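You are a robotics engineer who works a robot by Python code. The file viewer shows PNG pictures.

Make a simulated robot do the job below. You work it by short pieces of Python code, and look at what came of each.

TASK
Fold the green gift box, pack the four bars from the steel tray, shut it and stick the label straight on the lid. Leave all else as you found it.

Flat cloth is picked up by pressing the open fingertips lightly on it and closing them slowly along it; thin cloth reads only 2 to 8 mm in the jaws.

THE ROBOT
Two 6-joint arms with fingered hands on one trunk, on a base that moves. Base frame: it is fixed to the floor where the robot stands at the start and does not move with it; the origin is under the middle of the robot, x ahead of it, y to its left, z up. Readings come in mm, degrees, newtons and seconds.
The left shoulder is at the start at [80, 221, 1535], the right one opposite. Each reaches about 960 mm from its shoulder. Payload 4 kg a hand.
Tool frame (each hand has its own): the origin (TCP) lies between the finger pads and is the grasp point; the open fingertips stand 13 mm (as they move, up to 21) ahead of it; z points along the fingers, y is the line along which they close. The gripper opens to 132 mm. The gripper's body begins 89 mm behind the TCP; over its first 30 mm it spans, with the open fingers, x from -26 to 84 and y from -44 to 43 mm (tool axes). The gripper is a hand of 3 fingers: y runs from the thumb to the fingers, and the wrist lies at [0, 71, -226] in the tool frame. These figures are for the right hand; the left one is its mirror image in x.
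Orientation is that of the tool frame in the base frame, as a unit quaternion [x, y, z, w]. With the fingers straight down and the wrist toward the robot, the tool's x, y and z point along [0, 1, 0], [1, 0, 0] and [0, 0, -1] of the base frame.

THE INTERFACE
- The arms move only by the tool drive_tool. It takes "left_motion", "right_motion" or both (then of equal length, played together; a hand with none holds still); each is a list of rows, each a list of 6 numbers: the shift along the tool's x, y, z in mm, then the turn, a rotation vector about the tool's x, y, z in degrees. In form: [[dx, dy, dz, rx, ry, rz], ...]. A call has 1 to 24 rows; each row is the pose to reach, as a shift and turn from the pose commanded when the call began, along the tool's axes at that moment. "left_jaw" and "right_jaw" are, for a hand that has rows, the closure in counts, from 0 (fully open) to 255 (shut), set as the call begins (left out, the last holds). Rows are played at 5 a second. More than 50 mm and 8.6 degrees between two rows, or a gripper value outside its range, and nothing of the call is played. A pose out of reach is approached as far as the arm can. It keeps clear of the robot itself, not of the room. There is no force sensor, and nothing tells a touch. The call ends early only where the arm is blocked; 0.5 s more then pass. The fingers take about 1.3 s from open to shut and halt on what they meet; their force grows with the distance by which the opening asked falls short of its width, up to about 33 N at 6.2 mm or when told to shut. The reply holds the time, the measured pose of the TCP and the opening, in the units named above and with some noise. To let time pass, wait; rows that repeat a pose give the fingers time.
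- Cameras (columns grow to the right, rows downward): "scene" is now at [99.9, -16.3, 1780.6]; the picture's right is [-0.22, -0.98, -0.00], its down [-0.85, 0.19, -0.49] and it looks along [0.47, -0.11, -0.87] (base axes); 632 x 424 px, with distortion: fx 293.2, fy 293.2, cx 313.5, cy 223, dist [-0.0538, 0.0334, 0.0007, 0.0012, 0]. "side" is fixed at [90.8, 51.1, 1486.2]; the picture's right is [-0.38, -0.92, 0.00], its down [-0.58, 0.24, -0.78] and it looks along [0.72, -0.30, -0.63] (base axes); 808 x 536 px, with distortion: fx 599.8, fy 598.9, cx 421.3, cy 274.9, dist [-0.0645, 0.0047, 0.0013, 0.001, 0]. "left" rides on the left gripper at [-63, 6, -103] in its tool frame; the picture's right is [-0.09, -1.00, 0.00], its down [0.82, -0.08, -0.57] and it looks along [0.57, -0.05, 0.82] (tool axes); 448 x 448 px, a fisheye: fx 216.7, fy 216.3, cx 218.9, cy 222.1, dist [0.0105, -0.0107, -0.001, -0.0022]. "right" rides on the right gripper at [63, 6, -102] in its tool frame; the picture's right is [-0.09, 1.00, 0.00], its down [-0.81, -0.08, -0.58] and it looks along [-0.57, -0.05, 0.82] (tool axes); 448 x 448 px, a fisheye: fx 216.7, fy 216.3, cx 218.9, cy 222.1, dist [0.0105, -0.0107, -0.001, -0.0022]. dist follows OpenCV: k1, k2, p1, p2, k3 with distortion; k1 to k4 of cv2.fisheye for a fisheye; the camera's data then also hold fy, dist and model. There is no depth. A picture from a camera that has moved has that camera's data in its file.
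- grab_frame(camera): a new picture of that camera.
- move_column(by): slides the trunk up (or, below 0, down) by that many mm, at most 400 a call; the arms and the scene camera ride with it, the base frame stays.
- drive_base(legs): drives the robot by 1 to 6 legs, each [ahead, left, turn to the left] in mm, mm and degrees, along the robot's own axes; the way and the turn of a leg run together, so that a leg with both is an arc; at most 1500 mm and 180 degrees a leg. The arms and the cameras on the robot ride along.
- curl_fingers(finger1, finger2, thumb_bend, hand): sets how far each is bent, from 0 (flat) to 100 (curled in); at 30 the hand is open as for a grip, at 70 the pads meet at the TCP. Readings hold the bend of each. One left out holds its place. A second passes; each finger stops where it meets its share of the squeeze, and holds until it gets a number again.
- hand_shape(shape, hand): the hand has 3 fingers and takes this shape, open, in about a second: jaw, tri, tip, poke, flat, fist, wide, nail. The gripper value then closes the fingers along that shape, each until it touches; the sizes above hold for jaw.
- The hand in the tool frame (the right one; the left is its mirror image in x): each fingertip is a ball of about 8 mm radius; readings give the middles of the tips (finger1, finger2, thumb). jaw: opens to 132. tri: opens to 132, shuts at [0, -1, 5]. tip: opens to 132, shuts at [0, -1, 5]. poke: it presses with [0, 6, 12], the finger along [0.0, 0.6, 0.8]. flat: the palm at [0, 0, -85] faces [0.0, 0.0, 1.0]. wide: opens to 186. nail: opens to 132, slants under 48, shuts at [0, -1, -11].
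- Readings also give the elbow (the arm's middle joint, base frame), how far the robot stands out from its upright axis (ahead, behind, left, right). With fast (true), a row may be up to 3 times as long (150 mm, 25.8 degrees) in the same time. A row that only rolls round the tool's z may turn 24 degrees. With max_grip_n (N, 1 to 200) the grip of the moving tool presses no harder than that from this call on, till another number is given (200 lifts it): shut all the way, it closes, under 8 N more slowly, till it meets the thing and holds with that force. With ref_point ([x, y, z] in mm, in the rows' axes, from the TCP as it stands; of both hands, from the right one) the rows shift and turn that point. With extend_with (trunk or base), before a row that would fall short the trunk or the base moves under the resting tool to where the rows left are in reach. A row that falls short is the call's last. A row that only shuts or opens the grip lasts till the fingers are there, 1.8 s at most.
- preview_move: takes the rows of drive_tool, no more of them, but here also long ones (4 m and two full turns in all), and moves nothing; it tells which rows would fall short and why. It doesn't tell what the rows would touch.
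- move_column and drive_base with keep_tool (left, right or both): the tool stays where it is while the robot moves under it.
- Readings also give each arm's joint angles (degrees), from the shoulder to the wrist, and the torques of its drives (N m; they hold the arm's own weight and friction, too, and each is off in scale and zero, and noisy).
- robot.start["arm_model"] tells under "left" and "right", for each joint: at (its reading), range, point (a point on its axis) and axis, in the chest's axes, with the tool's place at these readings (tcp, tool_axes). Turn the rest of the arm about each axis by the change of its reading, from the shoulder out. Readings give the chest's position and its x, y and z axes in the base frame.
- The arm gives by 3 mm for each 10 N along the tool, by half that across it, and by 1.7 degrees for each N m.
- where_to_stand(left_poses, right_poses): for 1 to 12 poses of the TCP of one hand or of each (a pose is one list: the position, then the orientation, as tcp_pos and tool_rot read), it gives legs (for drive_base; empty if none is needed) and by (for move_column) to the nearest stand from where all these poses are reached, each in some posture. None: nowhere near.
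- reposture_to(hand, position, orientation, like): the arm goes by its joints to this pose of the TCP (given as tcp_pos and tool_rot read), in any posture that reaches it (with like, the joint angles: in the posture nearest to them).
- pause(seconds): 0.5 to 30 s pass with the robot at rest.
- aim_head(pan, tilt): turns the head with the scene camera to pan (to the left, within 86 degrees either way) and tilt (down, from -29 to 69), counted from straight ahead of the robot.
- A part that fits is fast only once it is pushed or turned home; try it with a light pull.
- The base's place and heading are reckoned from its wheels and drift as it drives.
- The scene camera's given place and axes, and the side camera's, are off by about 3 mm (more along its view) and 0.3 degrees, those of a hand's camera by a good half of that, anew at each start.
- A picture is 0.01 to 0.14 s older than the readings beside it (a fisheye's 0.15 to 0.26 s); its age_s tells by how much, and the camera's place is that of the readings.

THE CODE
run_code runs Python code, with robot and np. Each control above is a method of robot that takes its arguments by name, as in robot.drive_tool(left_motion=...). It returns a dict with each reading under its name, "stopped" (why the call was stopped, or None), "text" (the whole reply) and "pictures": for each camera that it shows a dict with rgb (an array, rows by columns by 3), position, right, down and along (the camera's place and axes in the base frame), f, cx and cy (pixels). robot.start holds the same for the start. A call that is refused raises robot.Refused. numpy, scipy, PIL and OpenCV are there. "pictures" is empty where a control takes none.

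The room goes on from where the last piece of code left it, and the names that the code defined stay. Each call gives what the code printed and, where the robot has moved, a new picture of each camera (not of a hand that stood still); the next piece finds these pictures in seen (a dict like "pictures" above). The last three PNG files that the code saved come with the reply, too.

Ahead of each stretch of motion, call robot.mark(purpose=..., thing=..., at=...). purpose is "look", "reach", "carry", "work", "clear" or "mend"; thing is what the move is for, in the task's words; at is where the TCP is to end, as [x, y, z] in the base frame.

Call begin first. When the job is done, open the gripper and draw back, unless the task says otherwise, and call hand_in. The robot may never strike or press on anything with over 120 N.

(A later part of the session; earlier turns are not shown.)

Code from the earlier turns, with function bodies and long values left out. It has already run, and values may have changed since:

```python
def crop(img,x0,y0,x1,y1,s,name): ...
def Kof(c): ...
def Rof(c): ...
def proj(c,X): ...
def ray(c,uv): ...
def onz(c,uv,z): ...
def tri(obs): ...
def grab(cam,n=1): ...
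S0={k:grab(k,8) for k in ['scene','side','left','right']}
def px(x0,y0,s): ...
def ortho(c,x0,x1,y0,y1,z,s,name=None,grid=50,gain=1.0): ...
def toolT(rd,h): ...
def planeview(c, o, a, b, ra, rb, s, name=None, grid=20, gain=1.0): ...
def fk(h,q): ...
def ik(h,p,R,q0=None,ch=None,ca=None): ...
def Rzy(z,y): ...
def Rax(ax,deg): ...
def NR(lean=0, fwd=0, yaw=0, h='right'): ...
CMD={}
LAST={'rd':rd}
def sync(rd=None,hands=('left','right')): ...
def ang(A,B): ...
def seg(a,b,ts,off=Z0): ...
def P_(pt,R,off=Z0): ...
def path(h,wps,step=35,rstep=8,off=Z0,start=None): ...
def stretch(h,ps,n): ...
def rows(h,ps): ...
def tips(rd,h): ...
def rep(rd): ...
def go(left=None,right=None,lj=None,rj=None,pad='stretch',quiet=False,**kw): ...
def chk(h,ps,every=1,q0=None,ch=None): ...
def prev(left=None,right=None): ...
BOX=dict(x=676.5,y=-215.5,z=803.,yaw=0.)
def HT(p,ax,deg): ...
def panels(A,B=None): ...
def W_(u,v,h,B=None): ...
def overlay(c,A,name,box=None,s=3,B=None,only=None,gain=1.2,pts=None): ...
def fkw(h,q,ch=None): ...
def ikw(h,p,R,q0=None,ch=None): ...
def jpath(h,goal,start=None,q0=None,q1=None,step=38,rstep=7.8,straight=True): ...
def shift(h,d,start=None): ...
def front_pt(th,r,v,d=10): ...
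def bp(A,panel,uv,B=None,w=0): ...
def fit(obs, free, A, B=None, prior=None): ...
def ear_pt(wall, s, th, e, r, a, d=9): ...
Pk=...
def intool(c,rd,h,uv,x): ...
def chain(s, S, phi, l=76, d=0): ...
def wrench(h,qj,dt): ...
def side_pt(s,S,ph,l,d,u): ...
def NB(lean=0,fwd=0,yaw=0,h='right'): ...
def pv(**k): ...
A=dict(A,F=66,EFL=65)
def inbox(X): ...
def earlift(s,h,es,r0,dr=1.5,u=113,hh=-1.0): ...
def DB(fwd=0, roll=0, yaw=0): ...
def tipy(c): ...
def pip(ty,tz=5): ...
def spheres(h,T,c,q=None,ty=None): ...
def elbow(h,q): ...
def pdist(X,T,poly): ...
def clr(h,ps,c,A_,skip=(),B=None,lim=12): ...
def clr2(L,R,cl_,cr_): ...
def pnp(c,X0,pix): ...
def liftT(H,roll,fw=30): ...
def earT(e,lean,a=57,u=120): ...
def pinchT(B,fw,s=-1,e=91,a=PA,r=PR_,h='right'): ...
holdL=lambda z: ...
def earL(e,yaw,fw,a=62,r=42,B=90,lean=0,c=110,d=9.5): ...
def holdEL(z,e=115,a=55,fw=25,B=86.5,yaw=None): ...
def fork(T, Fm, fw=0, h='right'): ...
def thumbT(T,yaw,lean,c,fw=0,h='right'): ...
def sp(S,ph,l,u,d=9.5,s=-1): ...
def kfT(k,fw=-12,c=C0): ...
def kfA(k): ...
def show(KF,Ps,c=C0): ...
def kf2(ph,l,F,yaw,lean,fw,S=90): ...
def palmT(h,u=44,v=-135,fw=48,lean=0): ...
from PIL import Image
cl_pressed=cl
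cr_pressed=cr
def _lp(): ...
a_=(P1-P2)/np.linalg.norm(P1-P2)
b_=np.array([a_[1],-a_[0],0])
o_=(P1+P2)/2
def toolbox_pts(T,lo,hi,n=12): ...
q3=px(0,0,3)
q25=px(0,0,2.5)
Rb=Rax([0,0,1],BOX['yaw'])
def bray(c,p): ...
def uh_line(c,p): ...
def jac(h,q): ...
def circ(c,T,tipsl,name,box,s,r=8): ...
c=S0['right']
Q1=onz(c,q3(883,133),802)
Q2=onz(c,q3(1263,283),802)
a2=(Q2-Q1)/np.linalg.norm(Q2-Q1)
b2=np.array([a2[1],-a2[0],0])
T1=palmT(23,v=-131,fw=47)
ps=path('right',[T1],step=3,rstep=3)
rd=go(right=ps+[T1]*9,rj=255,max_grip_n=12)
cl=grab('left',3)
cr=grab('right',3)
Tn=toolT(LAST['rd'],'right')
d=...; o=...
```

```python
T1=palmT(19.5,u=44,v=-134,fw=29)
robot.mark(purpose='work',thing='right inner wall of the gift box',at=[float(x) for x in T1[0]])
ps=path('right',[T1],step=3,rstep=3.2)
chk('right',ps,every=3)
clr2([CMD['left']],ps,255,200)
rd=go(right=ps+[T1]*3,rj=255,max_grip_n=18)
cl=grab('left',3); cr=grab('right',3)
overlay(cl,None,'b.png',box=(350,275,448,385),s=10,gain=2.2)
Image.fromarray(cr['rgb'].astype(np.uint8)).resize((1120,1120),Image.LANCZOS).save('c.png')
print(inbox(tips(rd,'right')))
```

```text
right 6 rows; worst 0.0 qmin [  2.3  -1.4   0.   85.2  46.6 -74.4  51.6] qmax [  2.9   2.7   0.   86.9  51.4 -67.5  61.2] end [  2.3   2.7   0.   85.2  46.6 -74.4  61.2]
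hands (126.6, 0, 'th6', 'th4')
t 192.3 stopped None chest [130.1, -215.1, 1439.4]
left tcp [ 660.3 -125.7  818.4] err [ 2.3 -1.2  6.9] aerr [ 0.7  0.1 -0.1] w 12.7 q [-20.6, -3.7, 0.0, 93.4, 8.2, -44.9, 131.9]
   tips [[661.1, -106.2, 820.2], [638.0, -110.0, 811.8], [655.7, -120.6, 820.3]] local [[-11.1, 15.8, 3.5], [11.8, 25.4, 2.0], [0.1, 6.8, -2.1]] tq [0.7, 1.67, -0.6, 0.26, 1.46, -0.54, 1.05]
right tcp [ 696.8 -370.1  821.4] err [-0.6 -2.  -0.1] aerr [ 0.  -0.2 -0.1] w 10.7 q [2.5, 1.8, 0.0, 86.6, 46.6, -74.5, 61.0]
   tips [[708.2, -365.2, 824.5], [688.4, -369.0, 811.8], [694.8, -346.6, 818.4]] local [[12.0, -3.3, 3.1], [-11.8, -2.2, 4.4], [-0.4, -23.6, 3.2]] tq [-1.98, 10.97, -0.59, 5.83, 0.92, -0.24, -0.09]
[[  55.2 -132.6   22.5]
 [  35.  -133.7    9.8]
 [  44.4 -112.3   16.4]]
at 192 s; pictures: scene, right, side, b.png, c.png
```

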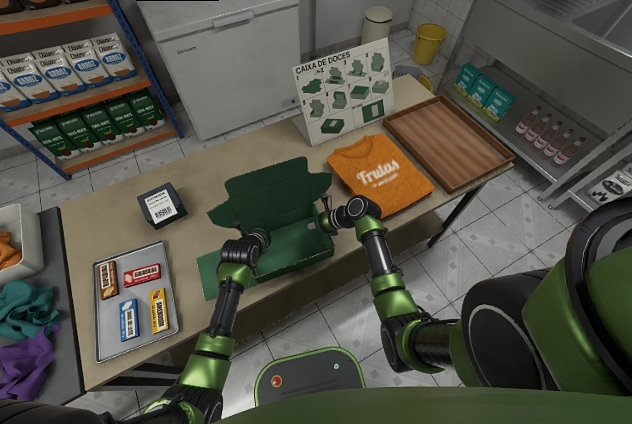

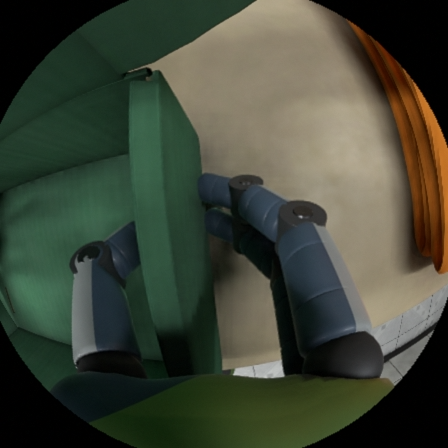

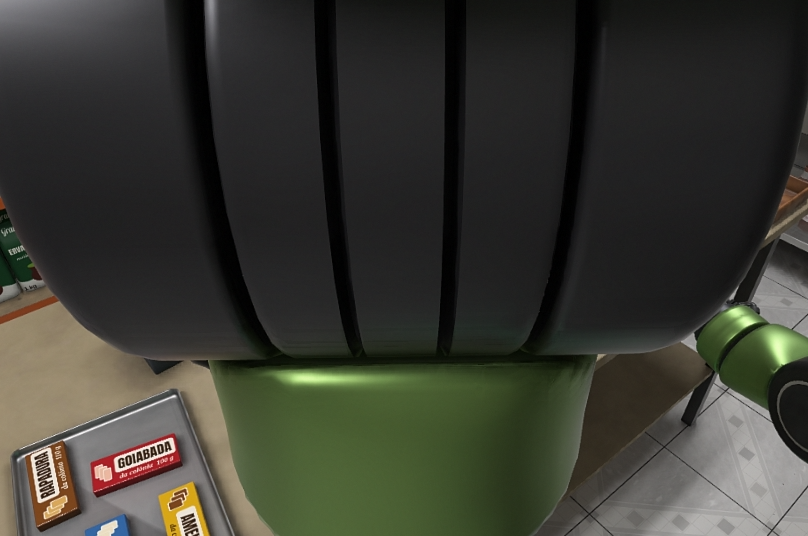

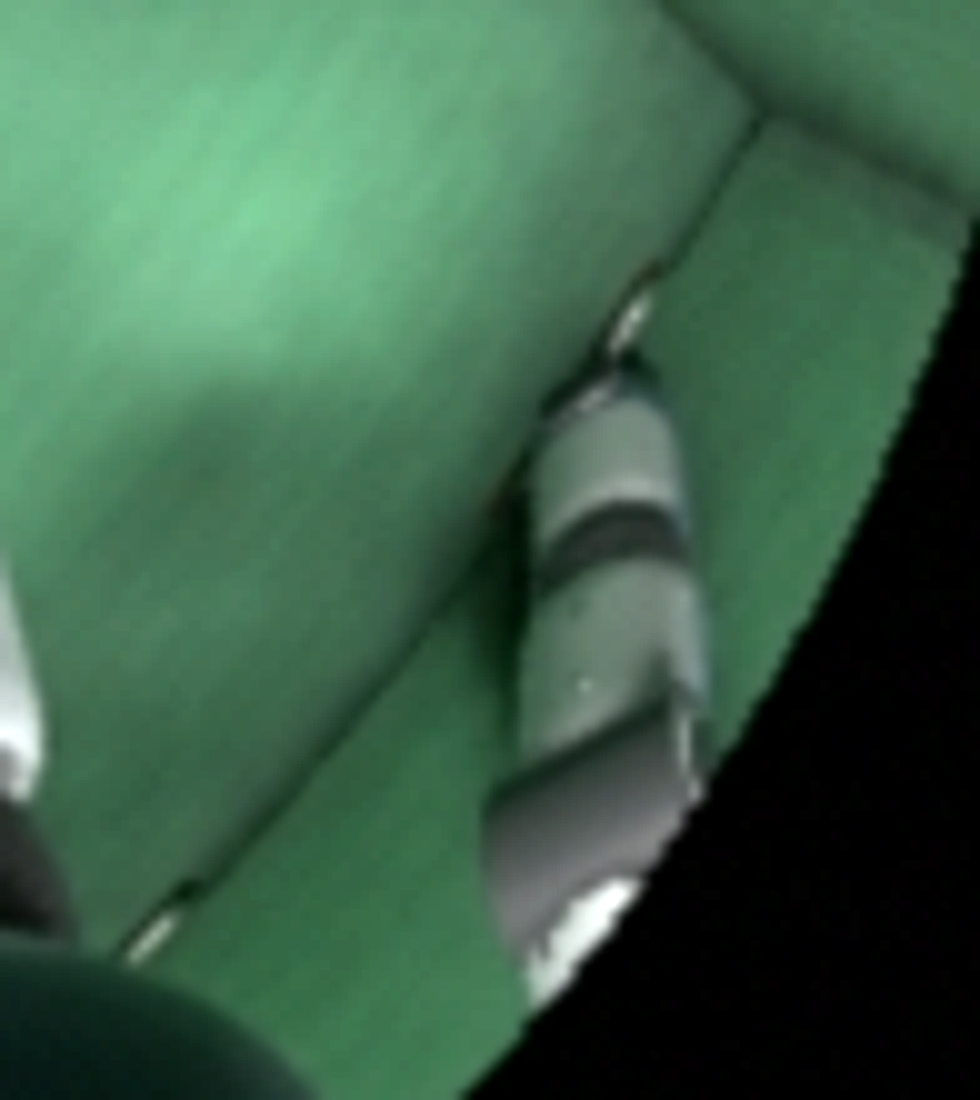

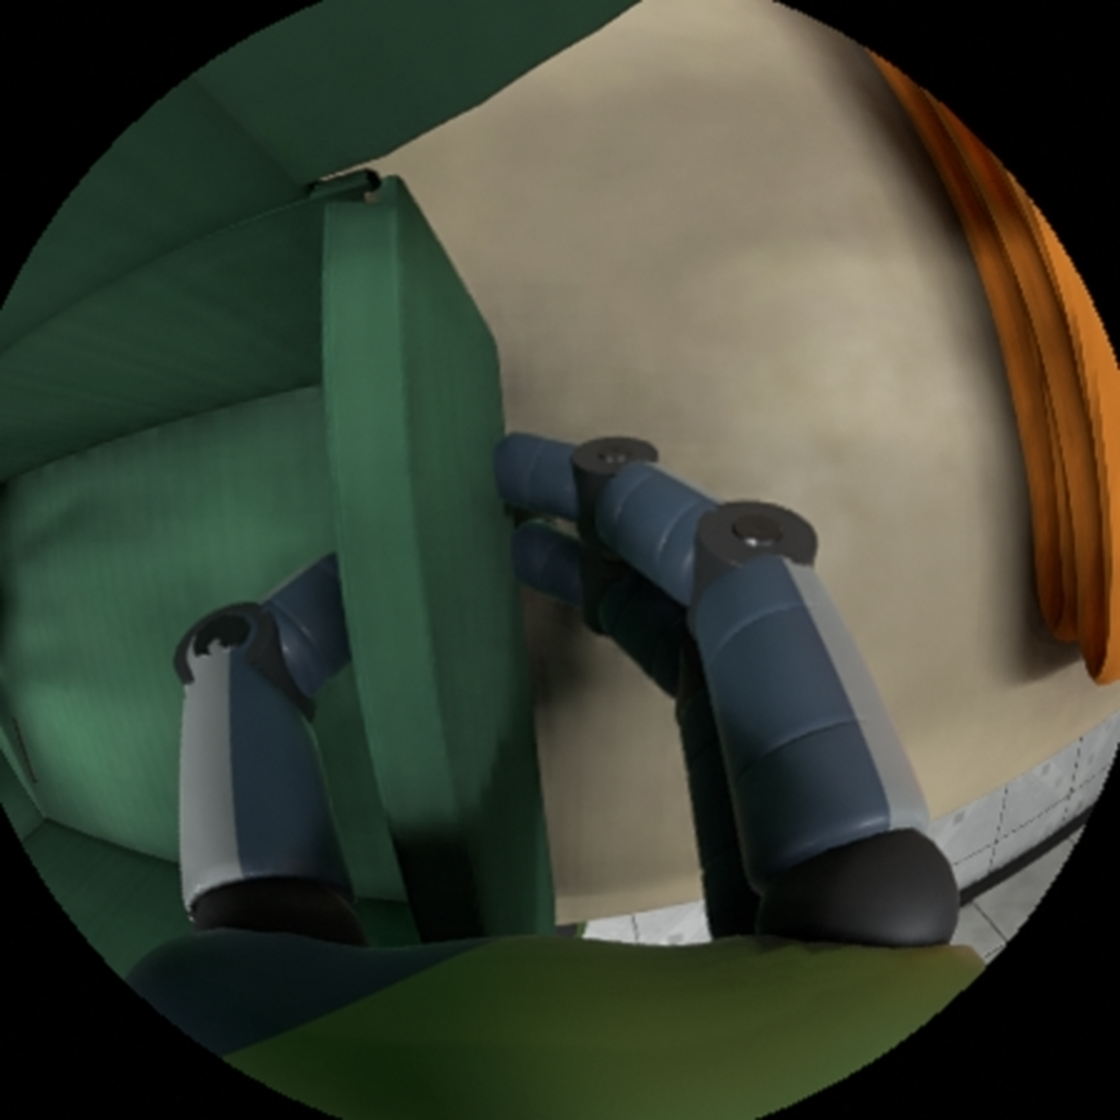

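```python
o,d=bray(cr,q25(399,177)); print('cam',o,[ (h,(o+d*(h-o[2])/d[2]).round(1)[:2].tolist()) for h in(80,83,86,89)])
for z in(800.5,804,808): print(z,'far bottom',inbox(onz(cr,q25(497,342),z)),inbox(onz(cr,q25(555,920),z)))
for p in [(320,383),(150,428),(10,480)]: print('back edge',inbox(onz(cr,q25(*p),802)))
for z in(882,886,890):
    X=[onz(cr,q25(*p),z) for p in[(397,208),(326,205),(412,500),(334,500),(458,820),(388,820)]]
    print(z,inbox(X).round(1).tolist())
print('front hinge',inbox(onz(cr,q25(400,901),802)),inbox(onz(cr,q25(175,862),802)),inbox(onz(cr,q25(47,818),802)))
overlay(cr,None,'a.png',box=(110,50,190,120),s=12,gain=2.0)
cr_pinch=cr; cl_pinch=cl
```

```text
cam [  48.4 -140.9  139.1] [(80, [92.2, -122.9]), (83, [90.0, -123.8]), (86, [87.7, -124.7]), (89, [85.5, -125.6])]
800.5 far bottom [[  92.5 -124.6   -1.5]] [[ -88.6 -125.6   -1.5]]
804 far bottom [[  91.4 -125.     2. ]] [[ -85.2 -125.9    2. ]]
808 far bottom [[  90.2 -125.4    6. ]] [[ -81.3 -126.4    6. ]]
back edge [[ 88.2 -73.7   0. ]]
back edge [[86.9 -6.5  0. ]]
back edge [[85.  93.5  0. ]]
882 [[87.2, -122.6, 80.0], [90.4, -112.8, 80.0], [50.0, -123.0, 80.0], [51.0, -113.3, 80.0], [9.3, -123.3, 80.0], [9.0, -113.6, 80.0]]
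886 [[84.6, -123.9, 84.0], [87.6, -114.7, 84.0], [49.9, -124.2, 84.0], [50.9, -115.1, 84.0], [12.0, -124.5, 84.0], [11.7, -115.5, 84.0]]
890 [[81.9, -125.1, 88.0], [84.7, -116.6, 88.0], [49.8, -125.4, 88.0], [50.7, -117.0, 88.0], [14.6, -125.7, 88.0], [14.3, -117.3, 88.0]]
front hinge [[-79.6 -73.3   0. ]] [[-79.5  29.6   0. ]] [[-79.9 133.    0. ]]
at 192 s; pictures: a.png
```

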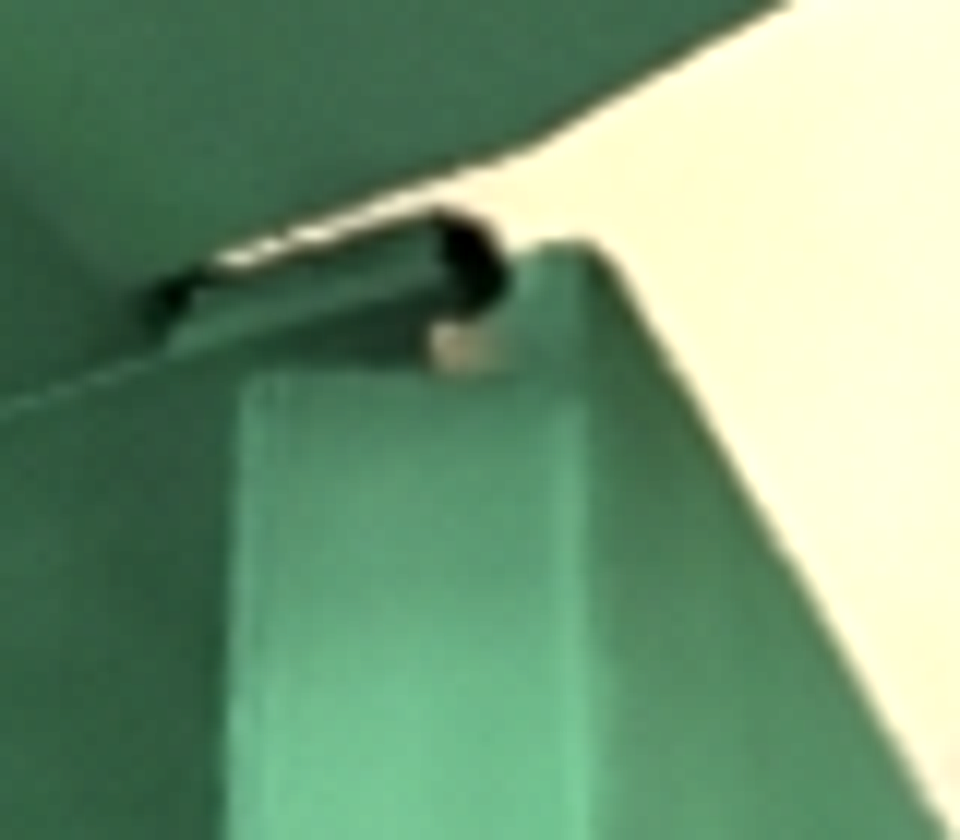

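```python
BOX0=dict(BOX)
print(inbox(CMD['left'][0]), (Rb.T@CMD['left'][1]).round(2))
L0=CMD['left']; Rl=L0[1]
def thumbon(u,v,h,c,lean,fw,hd='left',yaw=0):
    R=NB(lean,fw,yaw,hd); return P_(W_(u,v,h),R,[0,-tipy(c)-1,4])
La=(L0[0]+[0,0,11],Rl)
Lb=(W_(36,133,27),Rl)
Lc=(W_(22,128,100),NB(4,24,18,'left'))
Ld=(W_(-10,60,118),NB(8,20,6,'left'))
Le=thumbon(-58,-116,108,110,10,18)
print(np.round(Rb.T@NB(0,25,27,'left'),2))
A1=dict(A,EBL=52,B=86)
p1=path('left',[La],step=6); p2=path('left',[Lb],step=7,start=La); p3=path('left',[Lc,Ld,Le],step=30,start=Lb)
chk('left',p2+p3,every=3)
Bx=dict(BOX,x=BOX['x']+2.5,y=BOX['y']+3)
clr('left',p2[-1:]+p3,70,A1,B=Bx,lim=15)
clr('left',[Le,shift('left',[0,0,-22],Le)],110,A1,B=Bx,lim=15)
clr2(p3+[shift('left',[0,0,-22],Le)],[CMD['right']],110,235)
print(len(p1),len(p2),len(p3))
```

```text
[[ 38.8 112.7   9.5]] [[-0.8 -0.4  0.4]
 [-0.4  0.9  0.2]
 [-0.4  0.  -0.9]]
[[-0.8  0.5  0.4]
 [ 0.4  0.9 -0.2]
 [-0.4  0.  -0.9]]
left 18 rows; worst 0.0 qmin [-36.5  -6.9   0.   96.3  10.7 -79.4  82.7] qmax [ -4.5  -0.4   0.  109.4  43.8 -46.2 129.2] end [-36.5  -0.4   0.  103.4  28.3 -58.5 121.4]
left clear {'base': (13.5, 0, 'th0'), 'B': (14.1, 0, 'th0'), 'EFL': (-0.4, 0, 'f15'), 'EBL': (3.8, 4, 'f10'), 'SL': (8.4, 0, 'f10'), 'table': (11.4, 0, 'f10'), 'F': (13.7, 14, 'f10')}
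left clear {'F': (6.4, 1, 'f12'), 'EFR': (0.3, 1, 'th0'), 'SR': (0.5, 1, 'th0'), 'PR': (-4.0, 1, 'th0'), 'IR': (-4.0, 1, 'th0')}
hands (-0.5, 13, 'th3', 'body')
2 4 14
at 192 s; pictures: none, as the robot has not moved
```

```python
Lb=(W_(36,135,34),Rl)
Lc=(W_(24,131,104),NB(4,24,-20,'left'))
Ld=(W_(-10,60,120),NB(9,21,-8,'left'))
Le=thumbon(-58,-116,108,110,14,18)
p1=path('left',[La],step=6); p2=path('left',[Lb],step=7,start=La); p3=path('left',[Lc,Ld,Le],step=30,start=Lb)
chk('left',p2+p3,every=3)
clr('left',p2[-1:]+p3,70,A1,B=Bx,lim=15)
clr('left',[Le,shift('left',[0,0,-18],Le)],110,A1,B=Bx,lim=15)
clr2(p3+[shift('left',[0,0,-18],Le)],[CMD['right']],110,235)
print(len(p1),len(p2),len(p3))
```

```text
left 15 rows; worst 0.0 qmin [-34.6  -8.2   0.   97.3  10.7 -62.4 114.8] qmax [-15.3  -1.6   0.  113.2  34.5 -47.1 129.1] end [-34.6  -1.6   0.  103.   34.5 -56.1 116.2]
left clear {'B': (14.5, 0, 'th0'), 'EFL': (5.3, 0, 'f15'), 'EBL': (8.0, 1, 'f20'), 'F': (13.8, 11, 'f11')}
left clear {'F': (7.2, 1, 'f12'), 'EFR': (3.6, 1, 'th0'), 'SR': (3.0, 1, 'th0'), 'PR': (-0.1, 1, 'th0'), 'IR': (-0.1, 1, 'th0')}
hands (1.0, 10, 'th3', 'body')
2 4 11
at 192 s; pictures: none, as the robot has not moved
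```

```python
robot.mark(purpose='clear',thing='back-left ear of the gift box',at=[float(x) for x in Lc[0]])
go(left=p1,quiet=True)
go(left=p2+[Lb]+p3[:3],lj=70,quiet=True)
robot.mark(purpose='reach',thing='top of the right inner wall of the gift box',at=[float(x) for x in Le[0]])
rd=go(left=p3[3:],lj=110)
cl=grab('left',3); cr=grab('right',3)
overlay(cl,None,'b.png',s=3,gain=1.6)
overlay(cr,None,'a.png',box=(110,50,190,120),s=12,gain=2.0)
print(inbox(tips(rd,'left')),inbox(tips(rd,'right')))
```

```text
t 198.4 stopped None chest [130.6, -215.4, 1439.6]
left tcp [ 590.6 -317.7  904.1] err [0.9 0.7 1.1] aerr [ 0.1 -0.  -0.2] w 74.6 q [-34.5, -2.2, 0.0, 103.9, 34.6, -56.3, 116.0]
   tips [[601.4, -273.1, 892.8], [578.2, -276.6, 885.6], [594.2, -363.1, 911.8]] local [[-12.4, 45.3, 5.2], [12.1, 44.9, 4.8], [0.0, -46.1, 3.1]] tq [2.02, 6.99, -0.49, 10.64, 0.61, 0.3, 0.15]
right tcp [ 697.8 -368.4  821.4] err [ 0.4 -0.3 -0.1] aerr [-0.1 -0.2  0.1] w 10.4 q [2.4, 1.7, 0.0, 86.7, 46.6, -74.6, 61.1]
   tips [[709.3, -362.6, 824.3], [689.0, -366.3, 812.7], [695.7, -344.9, 818.4]] local [[12.1, -4.1, 3.4], [-11.6, -3.3, 3.5], [-0.4, -23.6, 3.2]] tq [-0.69, 10.55, -0.47, 5.61, 0.53, 0.12, -0.09]
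[[ -37.8  -26.6   90.8]
 [ -61.3  -26.8   83.6]
 [ -57.4 -114.8  109.8]] [[  56.6 -130.2   22.3]
 [  36.  -131.1   10.7]
 [  45.6 -110.8   16.4]]
at 198 s; pictures: scene, left, side, b.png, a.png
```

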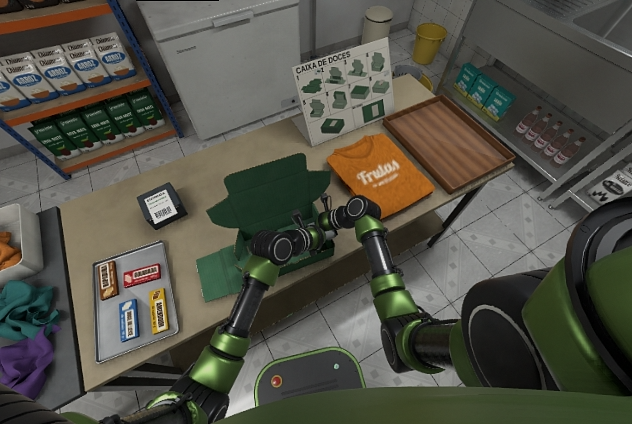

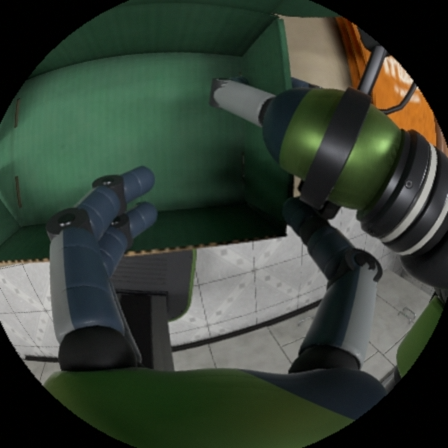

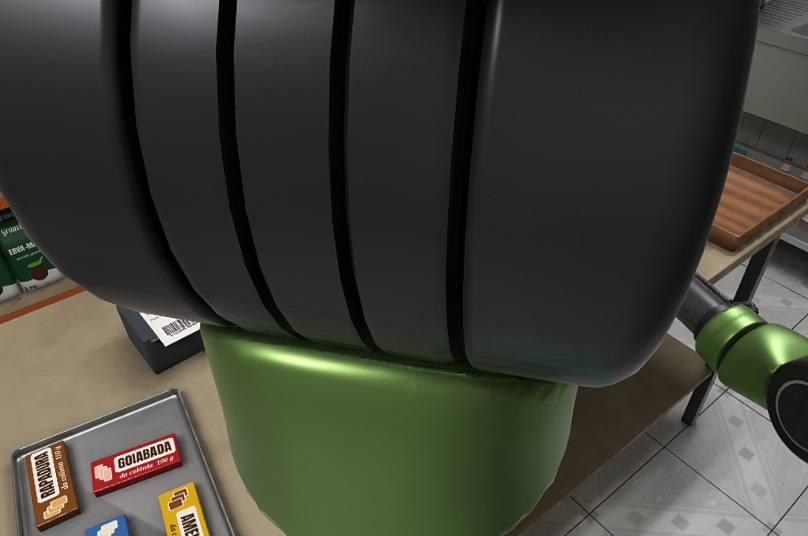

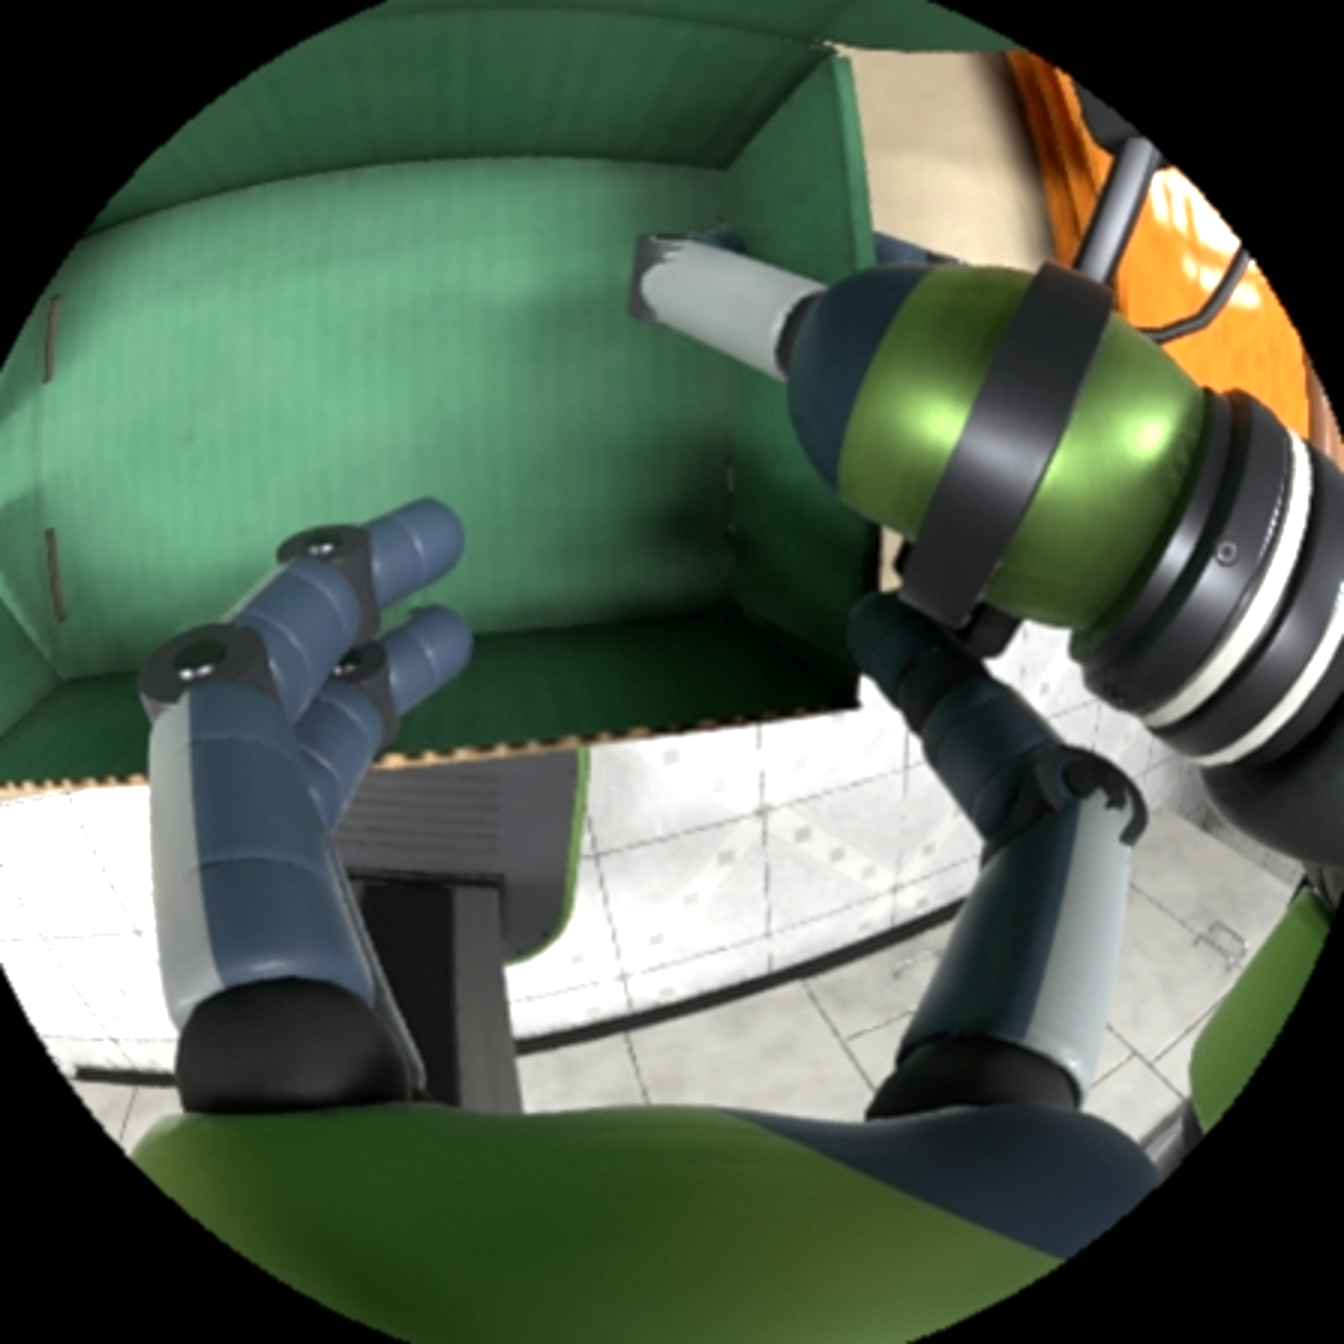

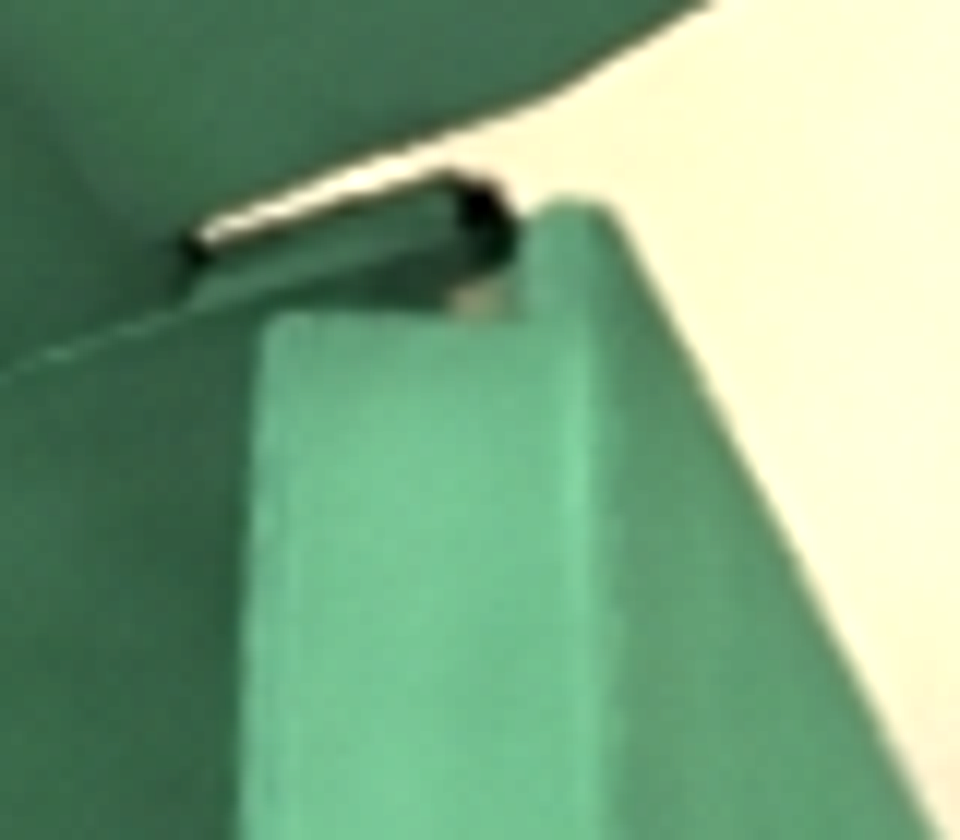

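```python
overlay(cl,None,'b.png',box=(225,150,335,250),s=9,gain=4.0)
for p in[(835,60),(849,58),(858,262),(875,258),(879,535),(876,580),(859,704)]:
    o,d=bray(cl,q3(*p)); print(p,[ (h,(o+d*(h-o[2])/d[2]).round(1)[:2].tolist()) for h in(80,84,88)])
print(o)
for p in[(728,168),(730,470),(732,610),(480,155),(85,238),(62,682),(480,634),(55,298),(48,380),(51,531),(60,620)]: print(p,inbox(onz(cl,q3(*p),802)))
o,d=bray(cr,px(110,50,12)(610,205)); print('cam',o,[ (h,(o+d*(h-o[2])/d[2]).round(1)[:2].tolist()) for h in(80,83,86,89)])
overlay(cr,None,'c.png',s=3,gain=1.5)
```

```text
(835, 60) [(80, [89.5, -118.4]), (84, [86.1, -116.0]), (88, [82.6, -113.6])]
(849, 58) [(80, [92.0, -122.7]), (84, [88.5, -120.2]), (88, [85.0, -117.7])]
(858, 262) [(80, [27.8, -121.6]), (84, [26.2, -119.1]), (88, [24.7, -116.6])]
(875, 258) [(80, [30.0, -126.5]), (84, [28.3, -123.8]), (88, [26.7, -121.2])]
(879, 535) [(80, [-39.2, -129.6]), (84, [-38.8, -126.8]), (88, [-38.4, -124.1])]
(876, 580) [(80, [-50.5, -129.7]), (84, [-49.7, -127.0]), (88, [-48.9, -124.3])]
(859, 704) [(80, [-83.1, -128.5]), (84, [-81.4, -125.8]), (88, [-79.6, -123.1])]
[-24.9 -37.9 214. ]
(728, 168) [[  88.4 -118.9    0. ]]
(730, 470) [[ -25.7 -120.7    0. ]]
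(732, 610) [[ -76.  -123.3    0. ]]
(480, 155) [[ 85.6 -32.8   0. ]]
(85, 238) [[ 80.1 118.3   0. ]]
(62, 682) [[-85.7 136.4   0. ]]
(480, 634) [[-79.9 -33.9   0. ]]
(55, 298) [[ 58.8 129.8   0. ]]
(48, 380) [[ 26.8 129.6   0. ]]
(51, 531) [[-29.1 129.7   0. ]]
(60, 620) [[-62.1 131.    0. ]]
cam [  49.2 -140.5  138.4] [(80, [93.6, -122.9]), (83, [91.4, -123.8]), (86, [89.1, -124.7]), (89, [86.8, -125.6])]
at 198 s; pictures: b.png, c.png
```

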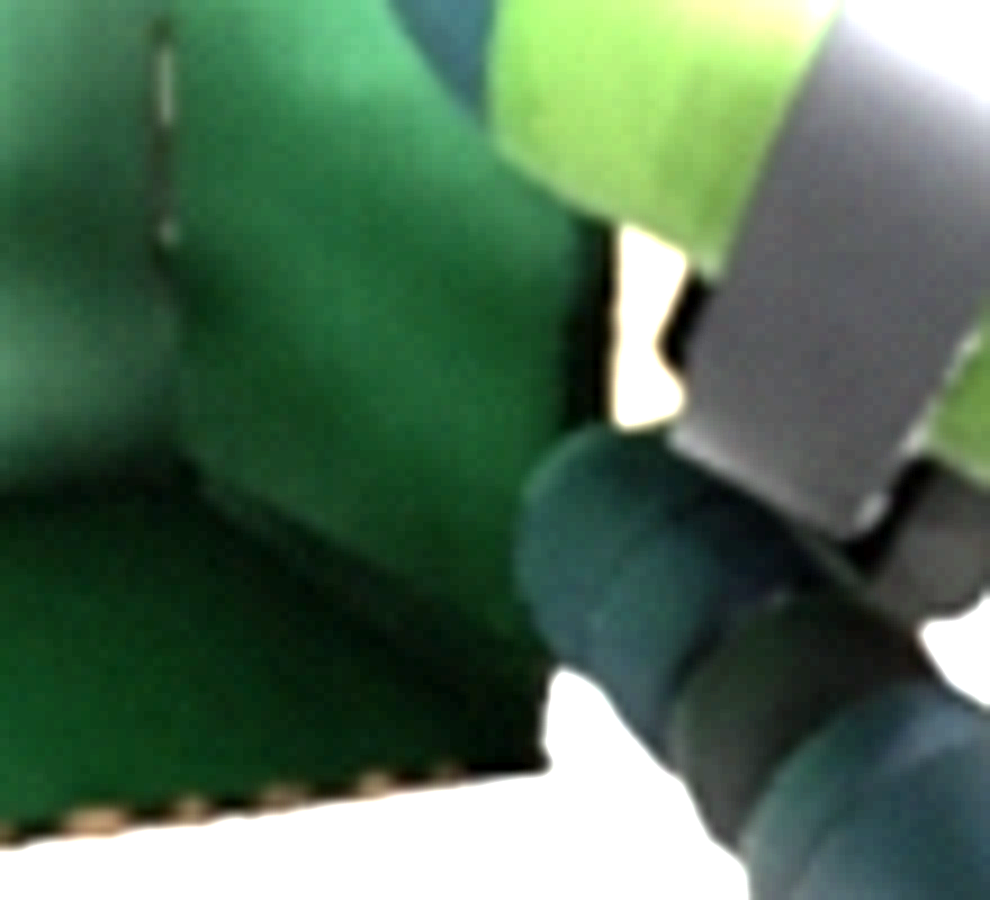

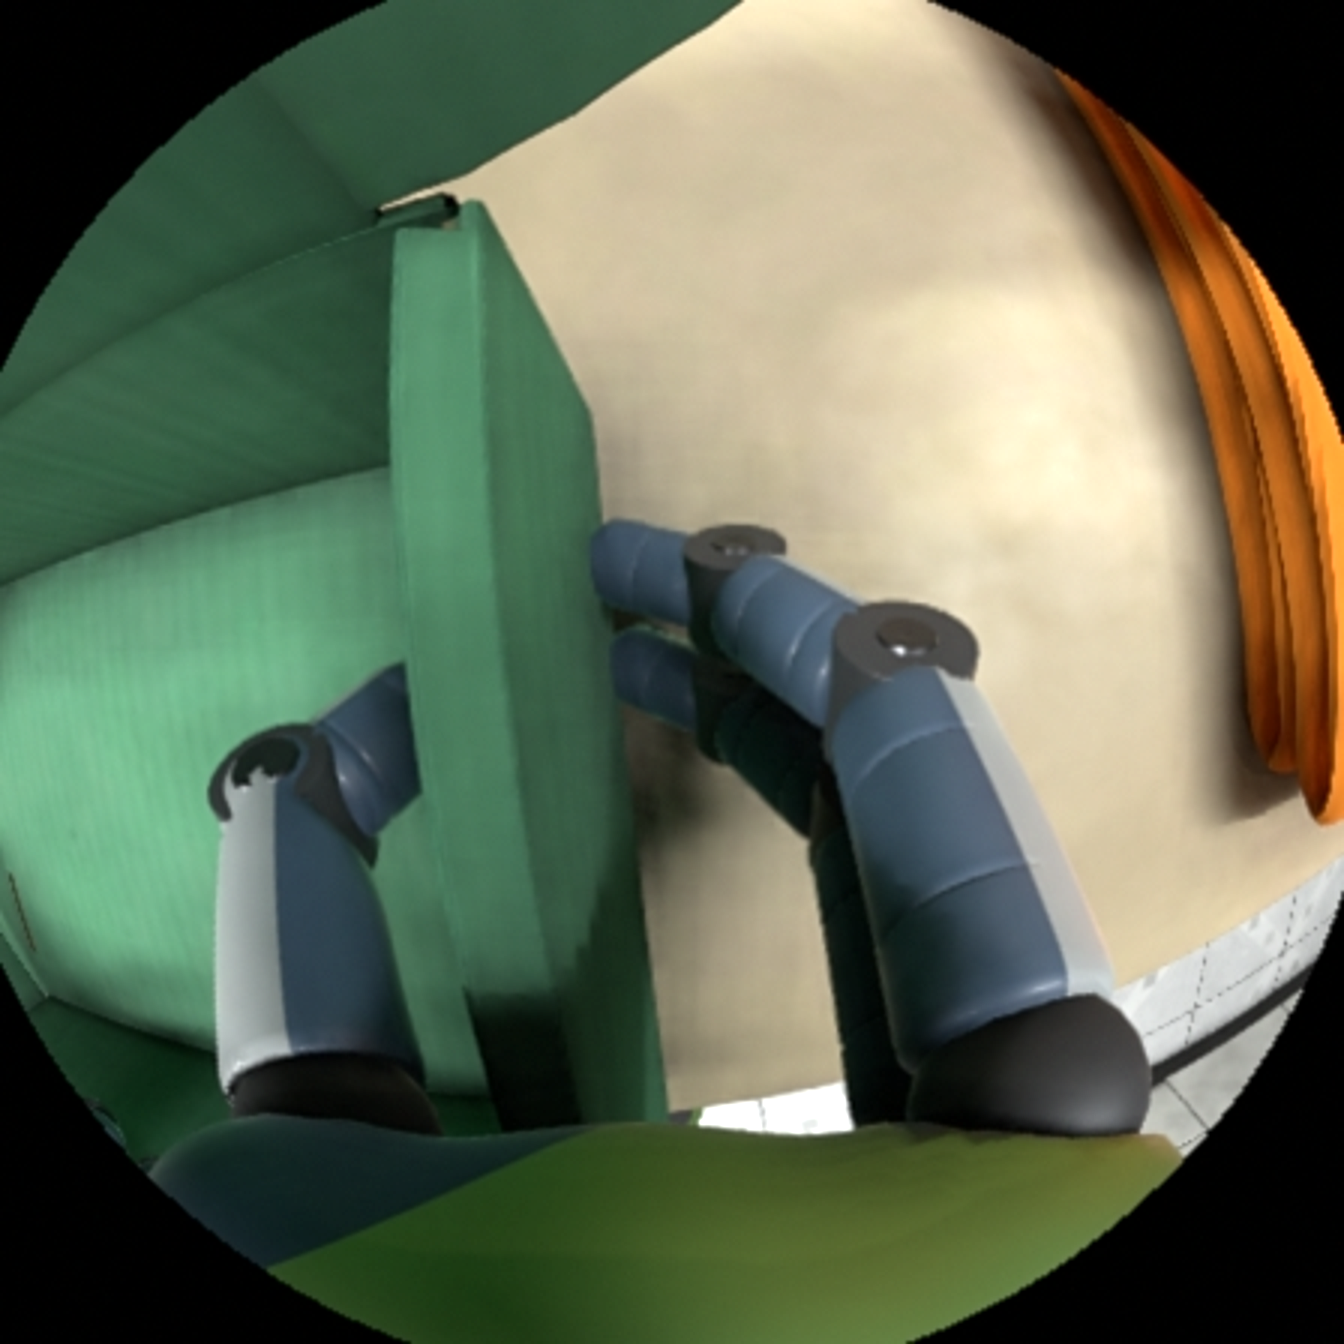

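```python
Tn=toolT(LAST['rd'],'right')
for p in[(978,660),(1003,650),(955,628),(1022,620),(905,595)]:
    d=Tn[1].T@ray(cl,q3(*p)); o=Tn[1].T@(cl['position']-Tn[0])
    print(p,[ ((o+d*(y-o[1])/d[1]).round(0).tolist(), inbox(Tn[0]+Tn[1]@(o+d*(y-o[1])/d[1]))[0].round(0).tolist()) for y in(-20,-8,5)])
Lf=thumbon(-61,-121,99,110,17,16,yaw=8)
print(inbox(Lf[0]+Lf[1]@[0,45,5]))
clr('left',[Lf,shift('left',[0,0,-12],Lf)],110,dict(A1,F=84),B=Bx,lim=15)
```

```text
(978, 660) [([-29.0, -20.0, -149.0], [-53.0, -114.0, 136.0]), ([-39.0, -8.0, -141.0], [-58.0, -126.0, 123.0]), ([-49.0, 5.0, -131.0], [-63.0, -139.0, 110.0])]
(1003, 650) [([-23.0, -20.0, -152.0], [-50.0, -114.0, 141.0]), ([-32.0, -8.0, -144.0], [-54.0, -126.0, 130.0]), ([-42.0, 5.0, -136.0], [-58.0, -139.0, 117.0])]
(955, 628) [([-29.0, -20.0, -141.0], [-50.0, -114.0, 129.0]), ([-39.0, -8.0, -132.0], [-54.0, -126.0, 115.0]), ([-50.0, 5.0, -121.0], [-58.0, -139.0, 101.0])]
(1022, 620) [([-17.0, -20.0, -152.0], [-44.0, -114.0, 144.0]), ([-25.0, -8.0, -144.0], [-47.0, -126.0, 134.0]), ([-33.0, 5.0, -136.0], [-51.0, -139.0, 122.0])]
(905, 595) [([-34.0, -20.0, -126.0], [-47.0, -114.0, 113.0]), ([-45.0, -8.0, -114.0], [-51.0, -126.0, 97.0]), ([-57.0, 5.0, -101.0], [-54.0, -139.0, 80.0])]
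[[-41.3 -35.7  72.4]]
left clear {'EFR': (-1.0, 1, 'th0'), 'SR': (-2.5, 1, 'th0'), 'PR': (-3.2, 1, 'th0'), 'IR': (-1.9, 1, 'th0')}
at 198 s; pictures: none, as the robot has not moved
```

```python
def LP(h,v=-121.5,u=-64): return thumbon(u,v,h,118,22,23,yaw=12)
print(inbox(LP(96)[0]+LP(96)[1]@[0,45,5]))
ps=path('left',[LP(105,-119)],step=6,rstep=5); ps+=path('left',[LP(98),LP(84)],step=5,start=ps[-1])
clr('left',ps,110,dict(A1,F=84),B=Bx,lim=15,skip=('EFR','SR','PR','IR'))
chk('left',ps,every=2)
robot.mark(purpose='work',thing='top of the right inner wall of the gift box',at=[float(x) for x in ps[-1][0]])
rd=go(left=ps+[ps[-1]])
cl=grab('left',3); cr=grab('right',3)
overlay(cl,None,'b.png',s=3,gain=2.2)
overlay(cr,None,'a.png',box=(110,50,190,120),s=12,gain=2.0)
print(inbox(tips(rd,'left')),inbox(tips(rd,'right')))
```

```text
[[-33.7 -43.5  64.3]]
left clear {'F': (13.9, 8, 'th0')}
left 9 rows; worst 0.0 qmin [-31.3  -1.9   0.   93.6  46.  -61.2  84.7] qmax [-28.1  -1.    0.  100.8  57.8 -57.5 101.6] end [-28.4  -1.    0.   93.6  57.8 -59.   84.7]
t 201.0 stopped None chest [130.3, -215.5, 1440.0]
left tcp [ 596.9 -325.   878.1] err [0.2 3.4 4. ] aerr [-0.7 -0.  -0.4] w 76.5 q [-28.0, -1.7, 0.0, 94.8, 58.6, -59.6, 84.3]
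   tips [[619.9, -286.8, 862.4], [597.2, -285.4, 853.3], [587.4, -370.3, 891.7]] local [[-12.4, 45.3, 5.2], [12.1, 44.9, 4.8], [0.4, -48.1, 3.9]] tq [1.86, 4.66, -0.65, 4.94, -0.34, -0.26, 0.22]
right tcp [ 699.  -368.2  819. ] err [ 1.6 -0.1 -2.5] aerr [-0.1 -0.2  0.1] w 9.9 q [2.4, 1.8, 0.0, 86.4, 46.6, -74.4, 61.0]
   tips [[710.5, -362.4, 821.9], [690.2, -366.1, 810.3], [696.8, -342.7, 816.3]] local [[12.1, -4.1, 3.4], [-11.6, -3.3, 3.5], [-0.1, -25.6, 3.0]] tq [-0.88, 12.36, -0.46, 6.79, 0.98, 0.17, -0.18]
[[ -21.5  -42.7   60.4]
 [ -43.8  -38.2   51.3]
 [ -65.2 -120.9   89.7]] [[  57.8 -130.2   19.9]
 [  37.2 -131.     8.3]
 [  47.  -108.7   14.3]]
at 201 s; pictures: scene, left, side, b.png, a.png
```

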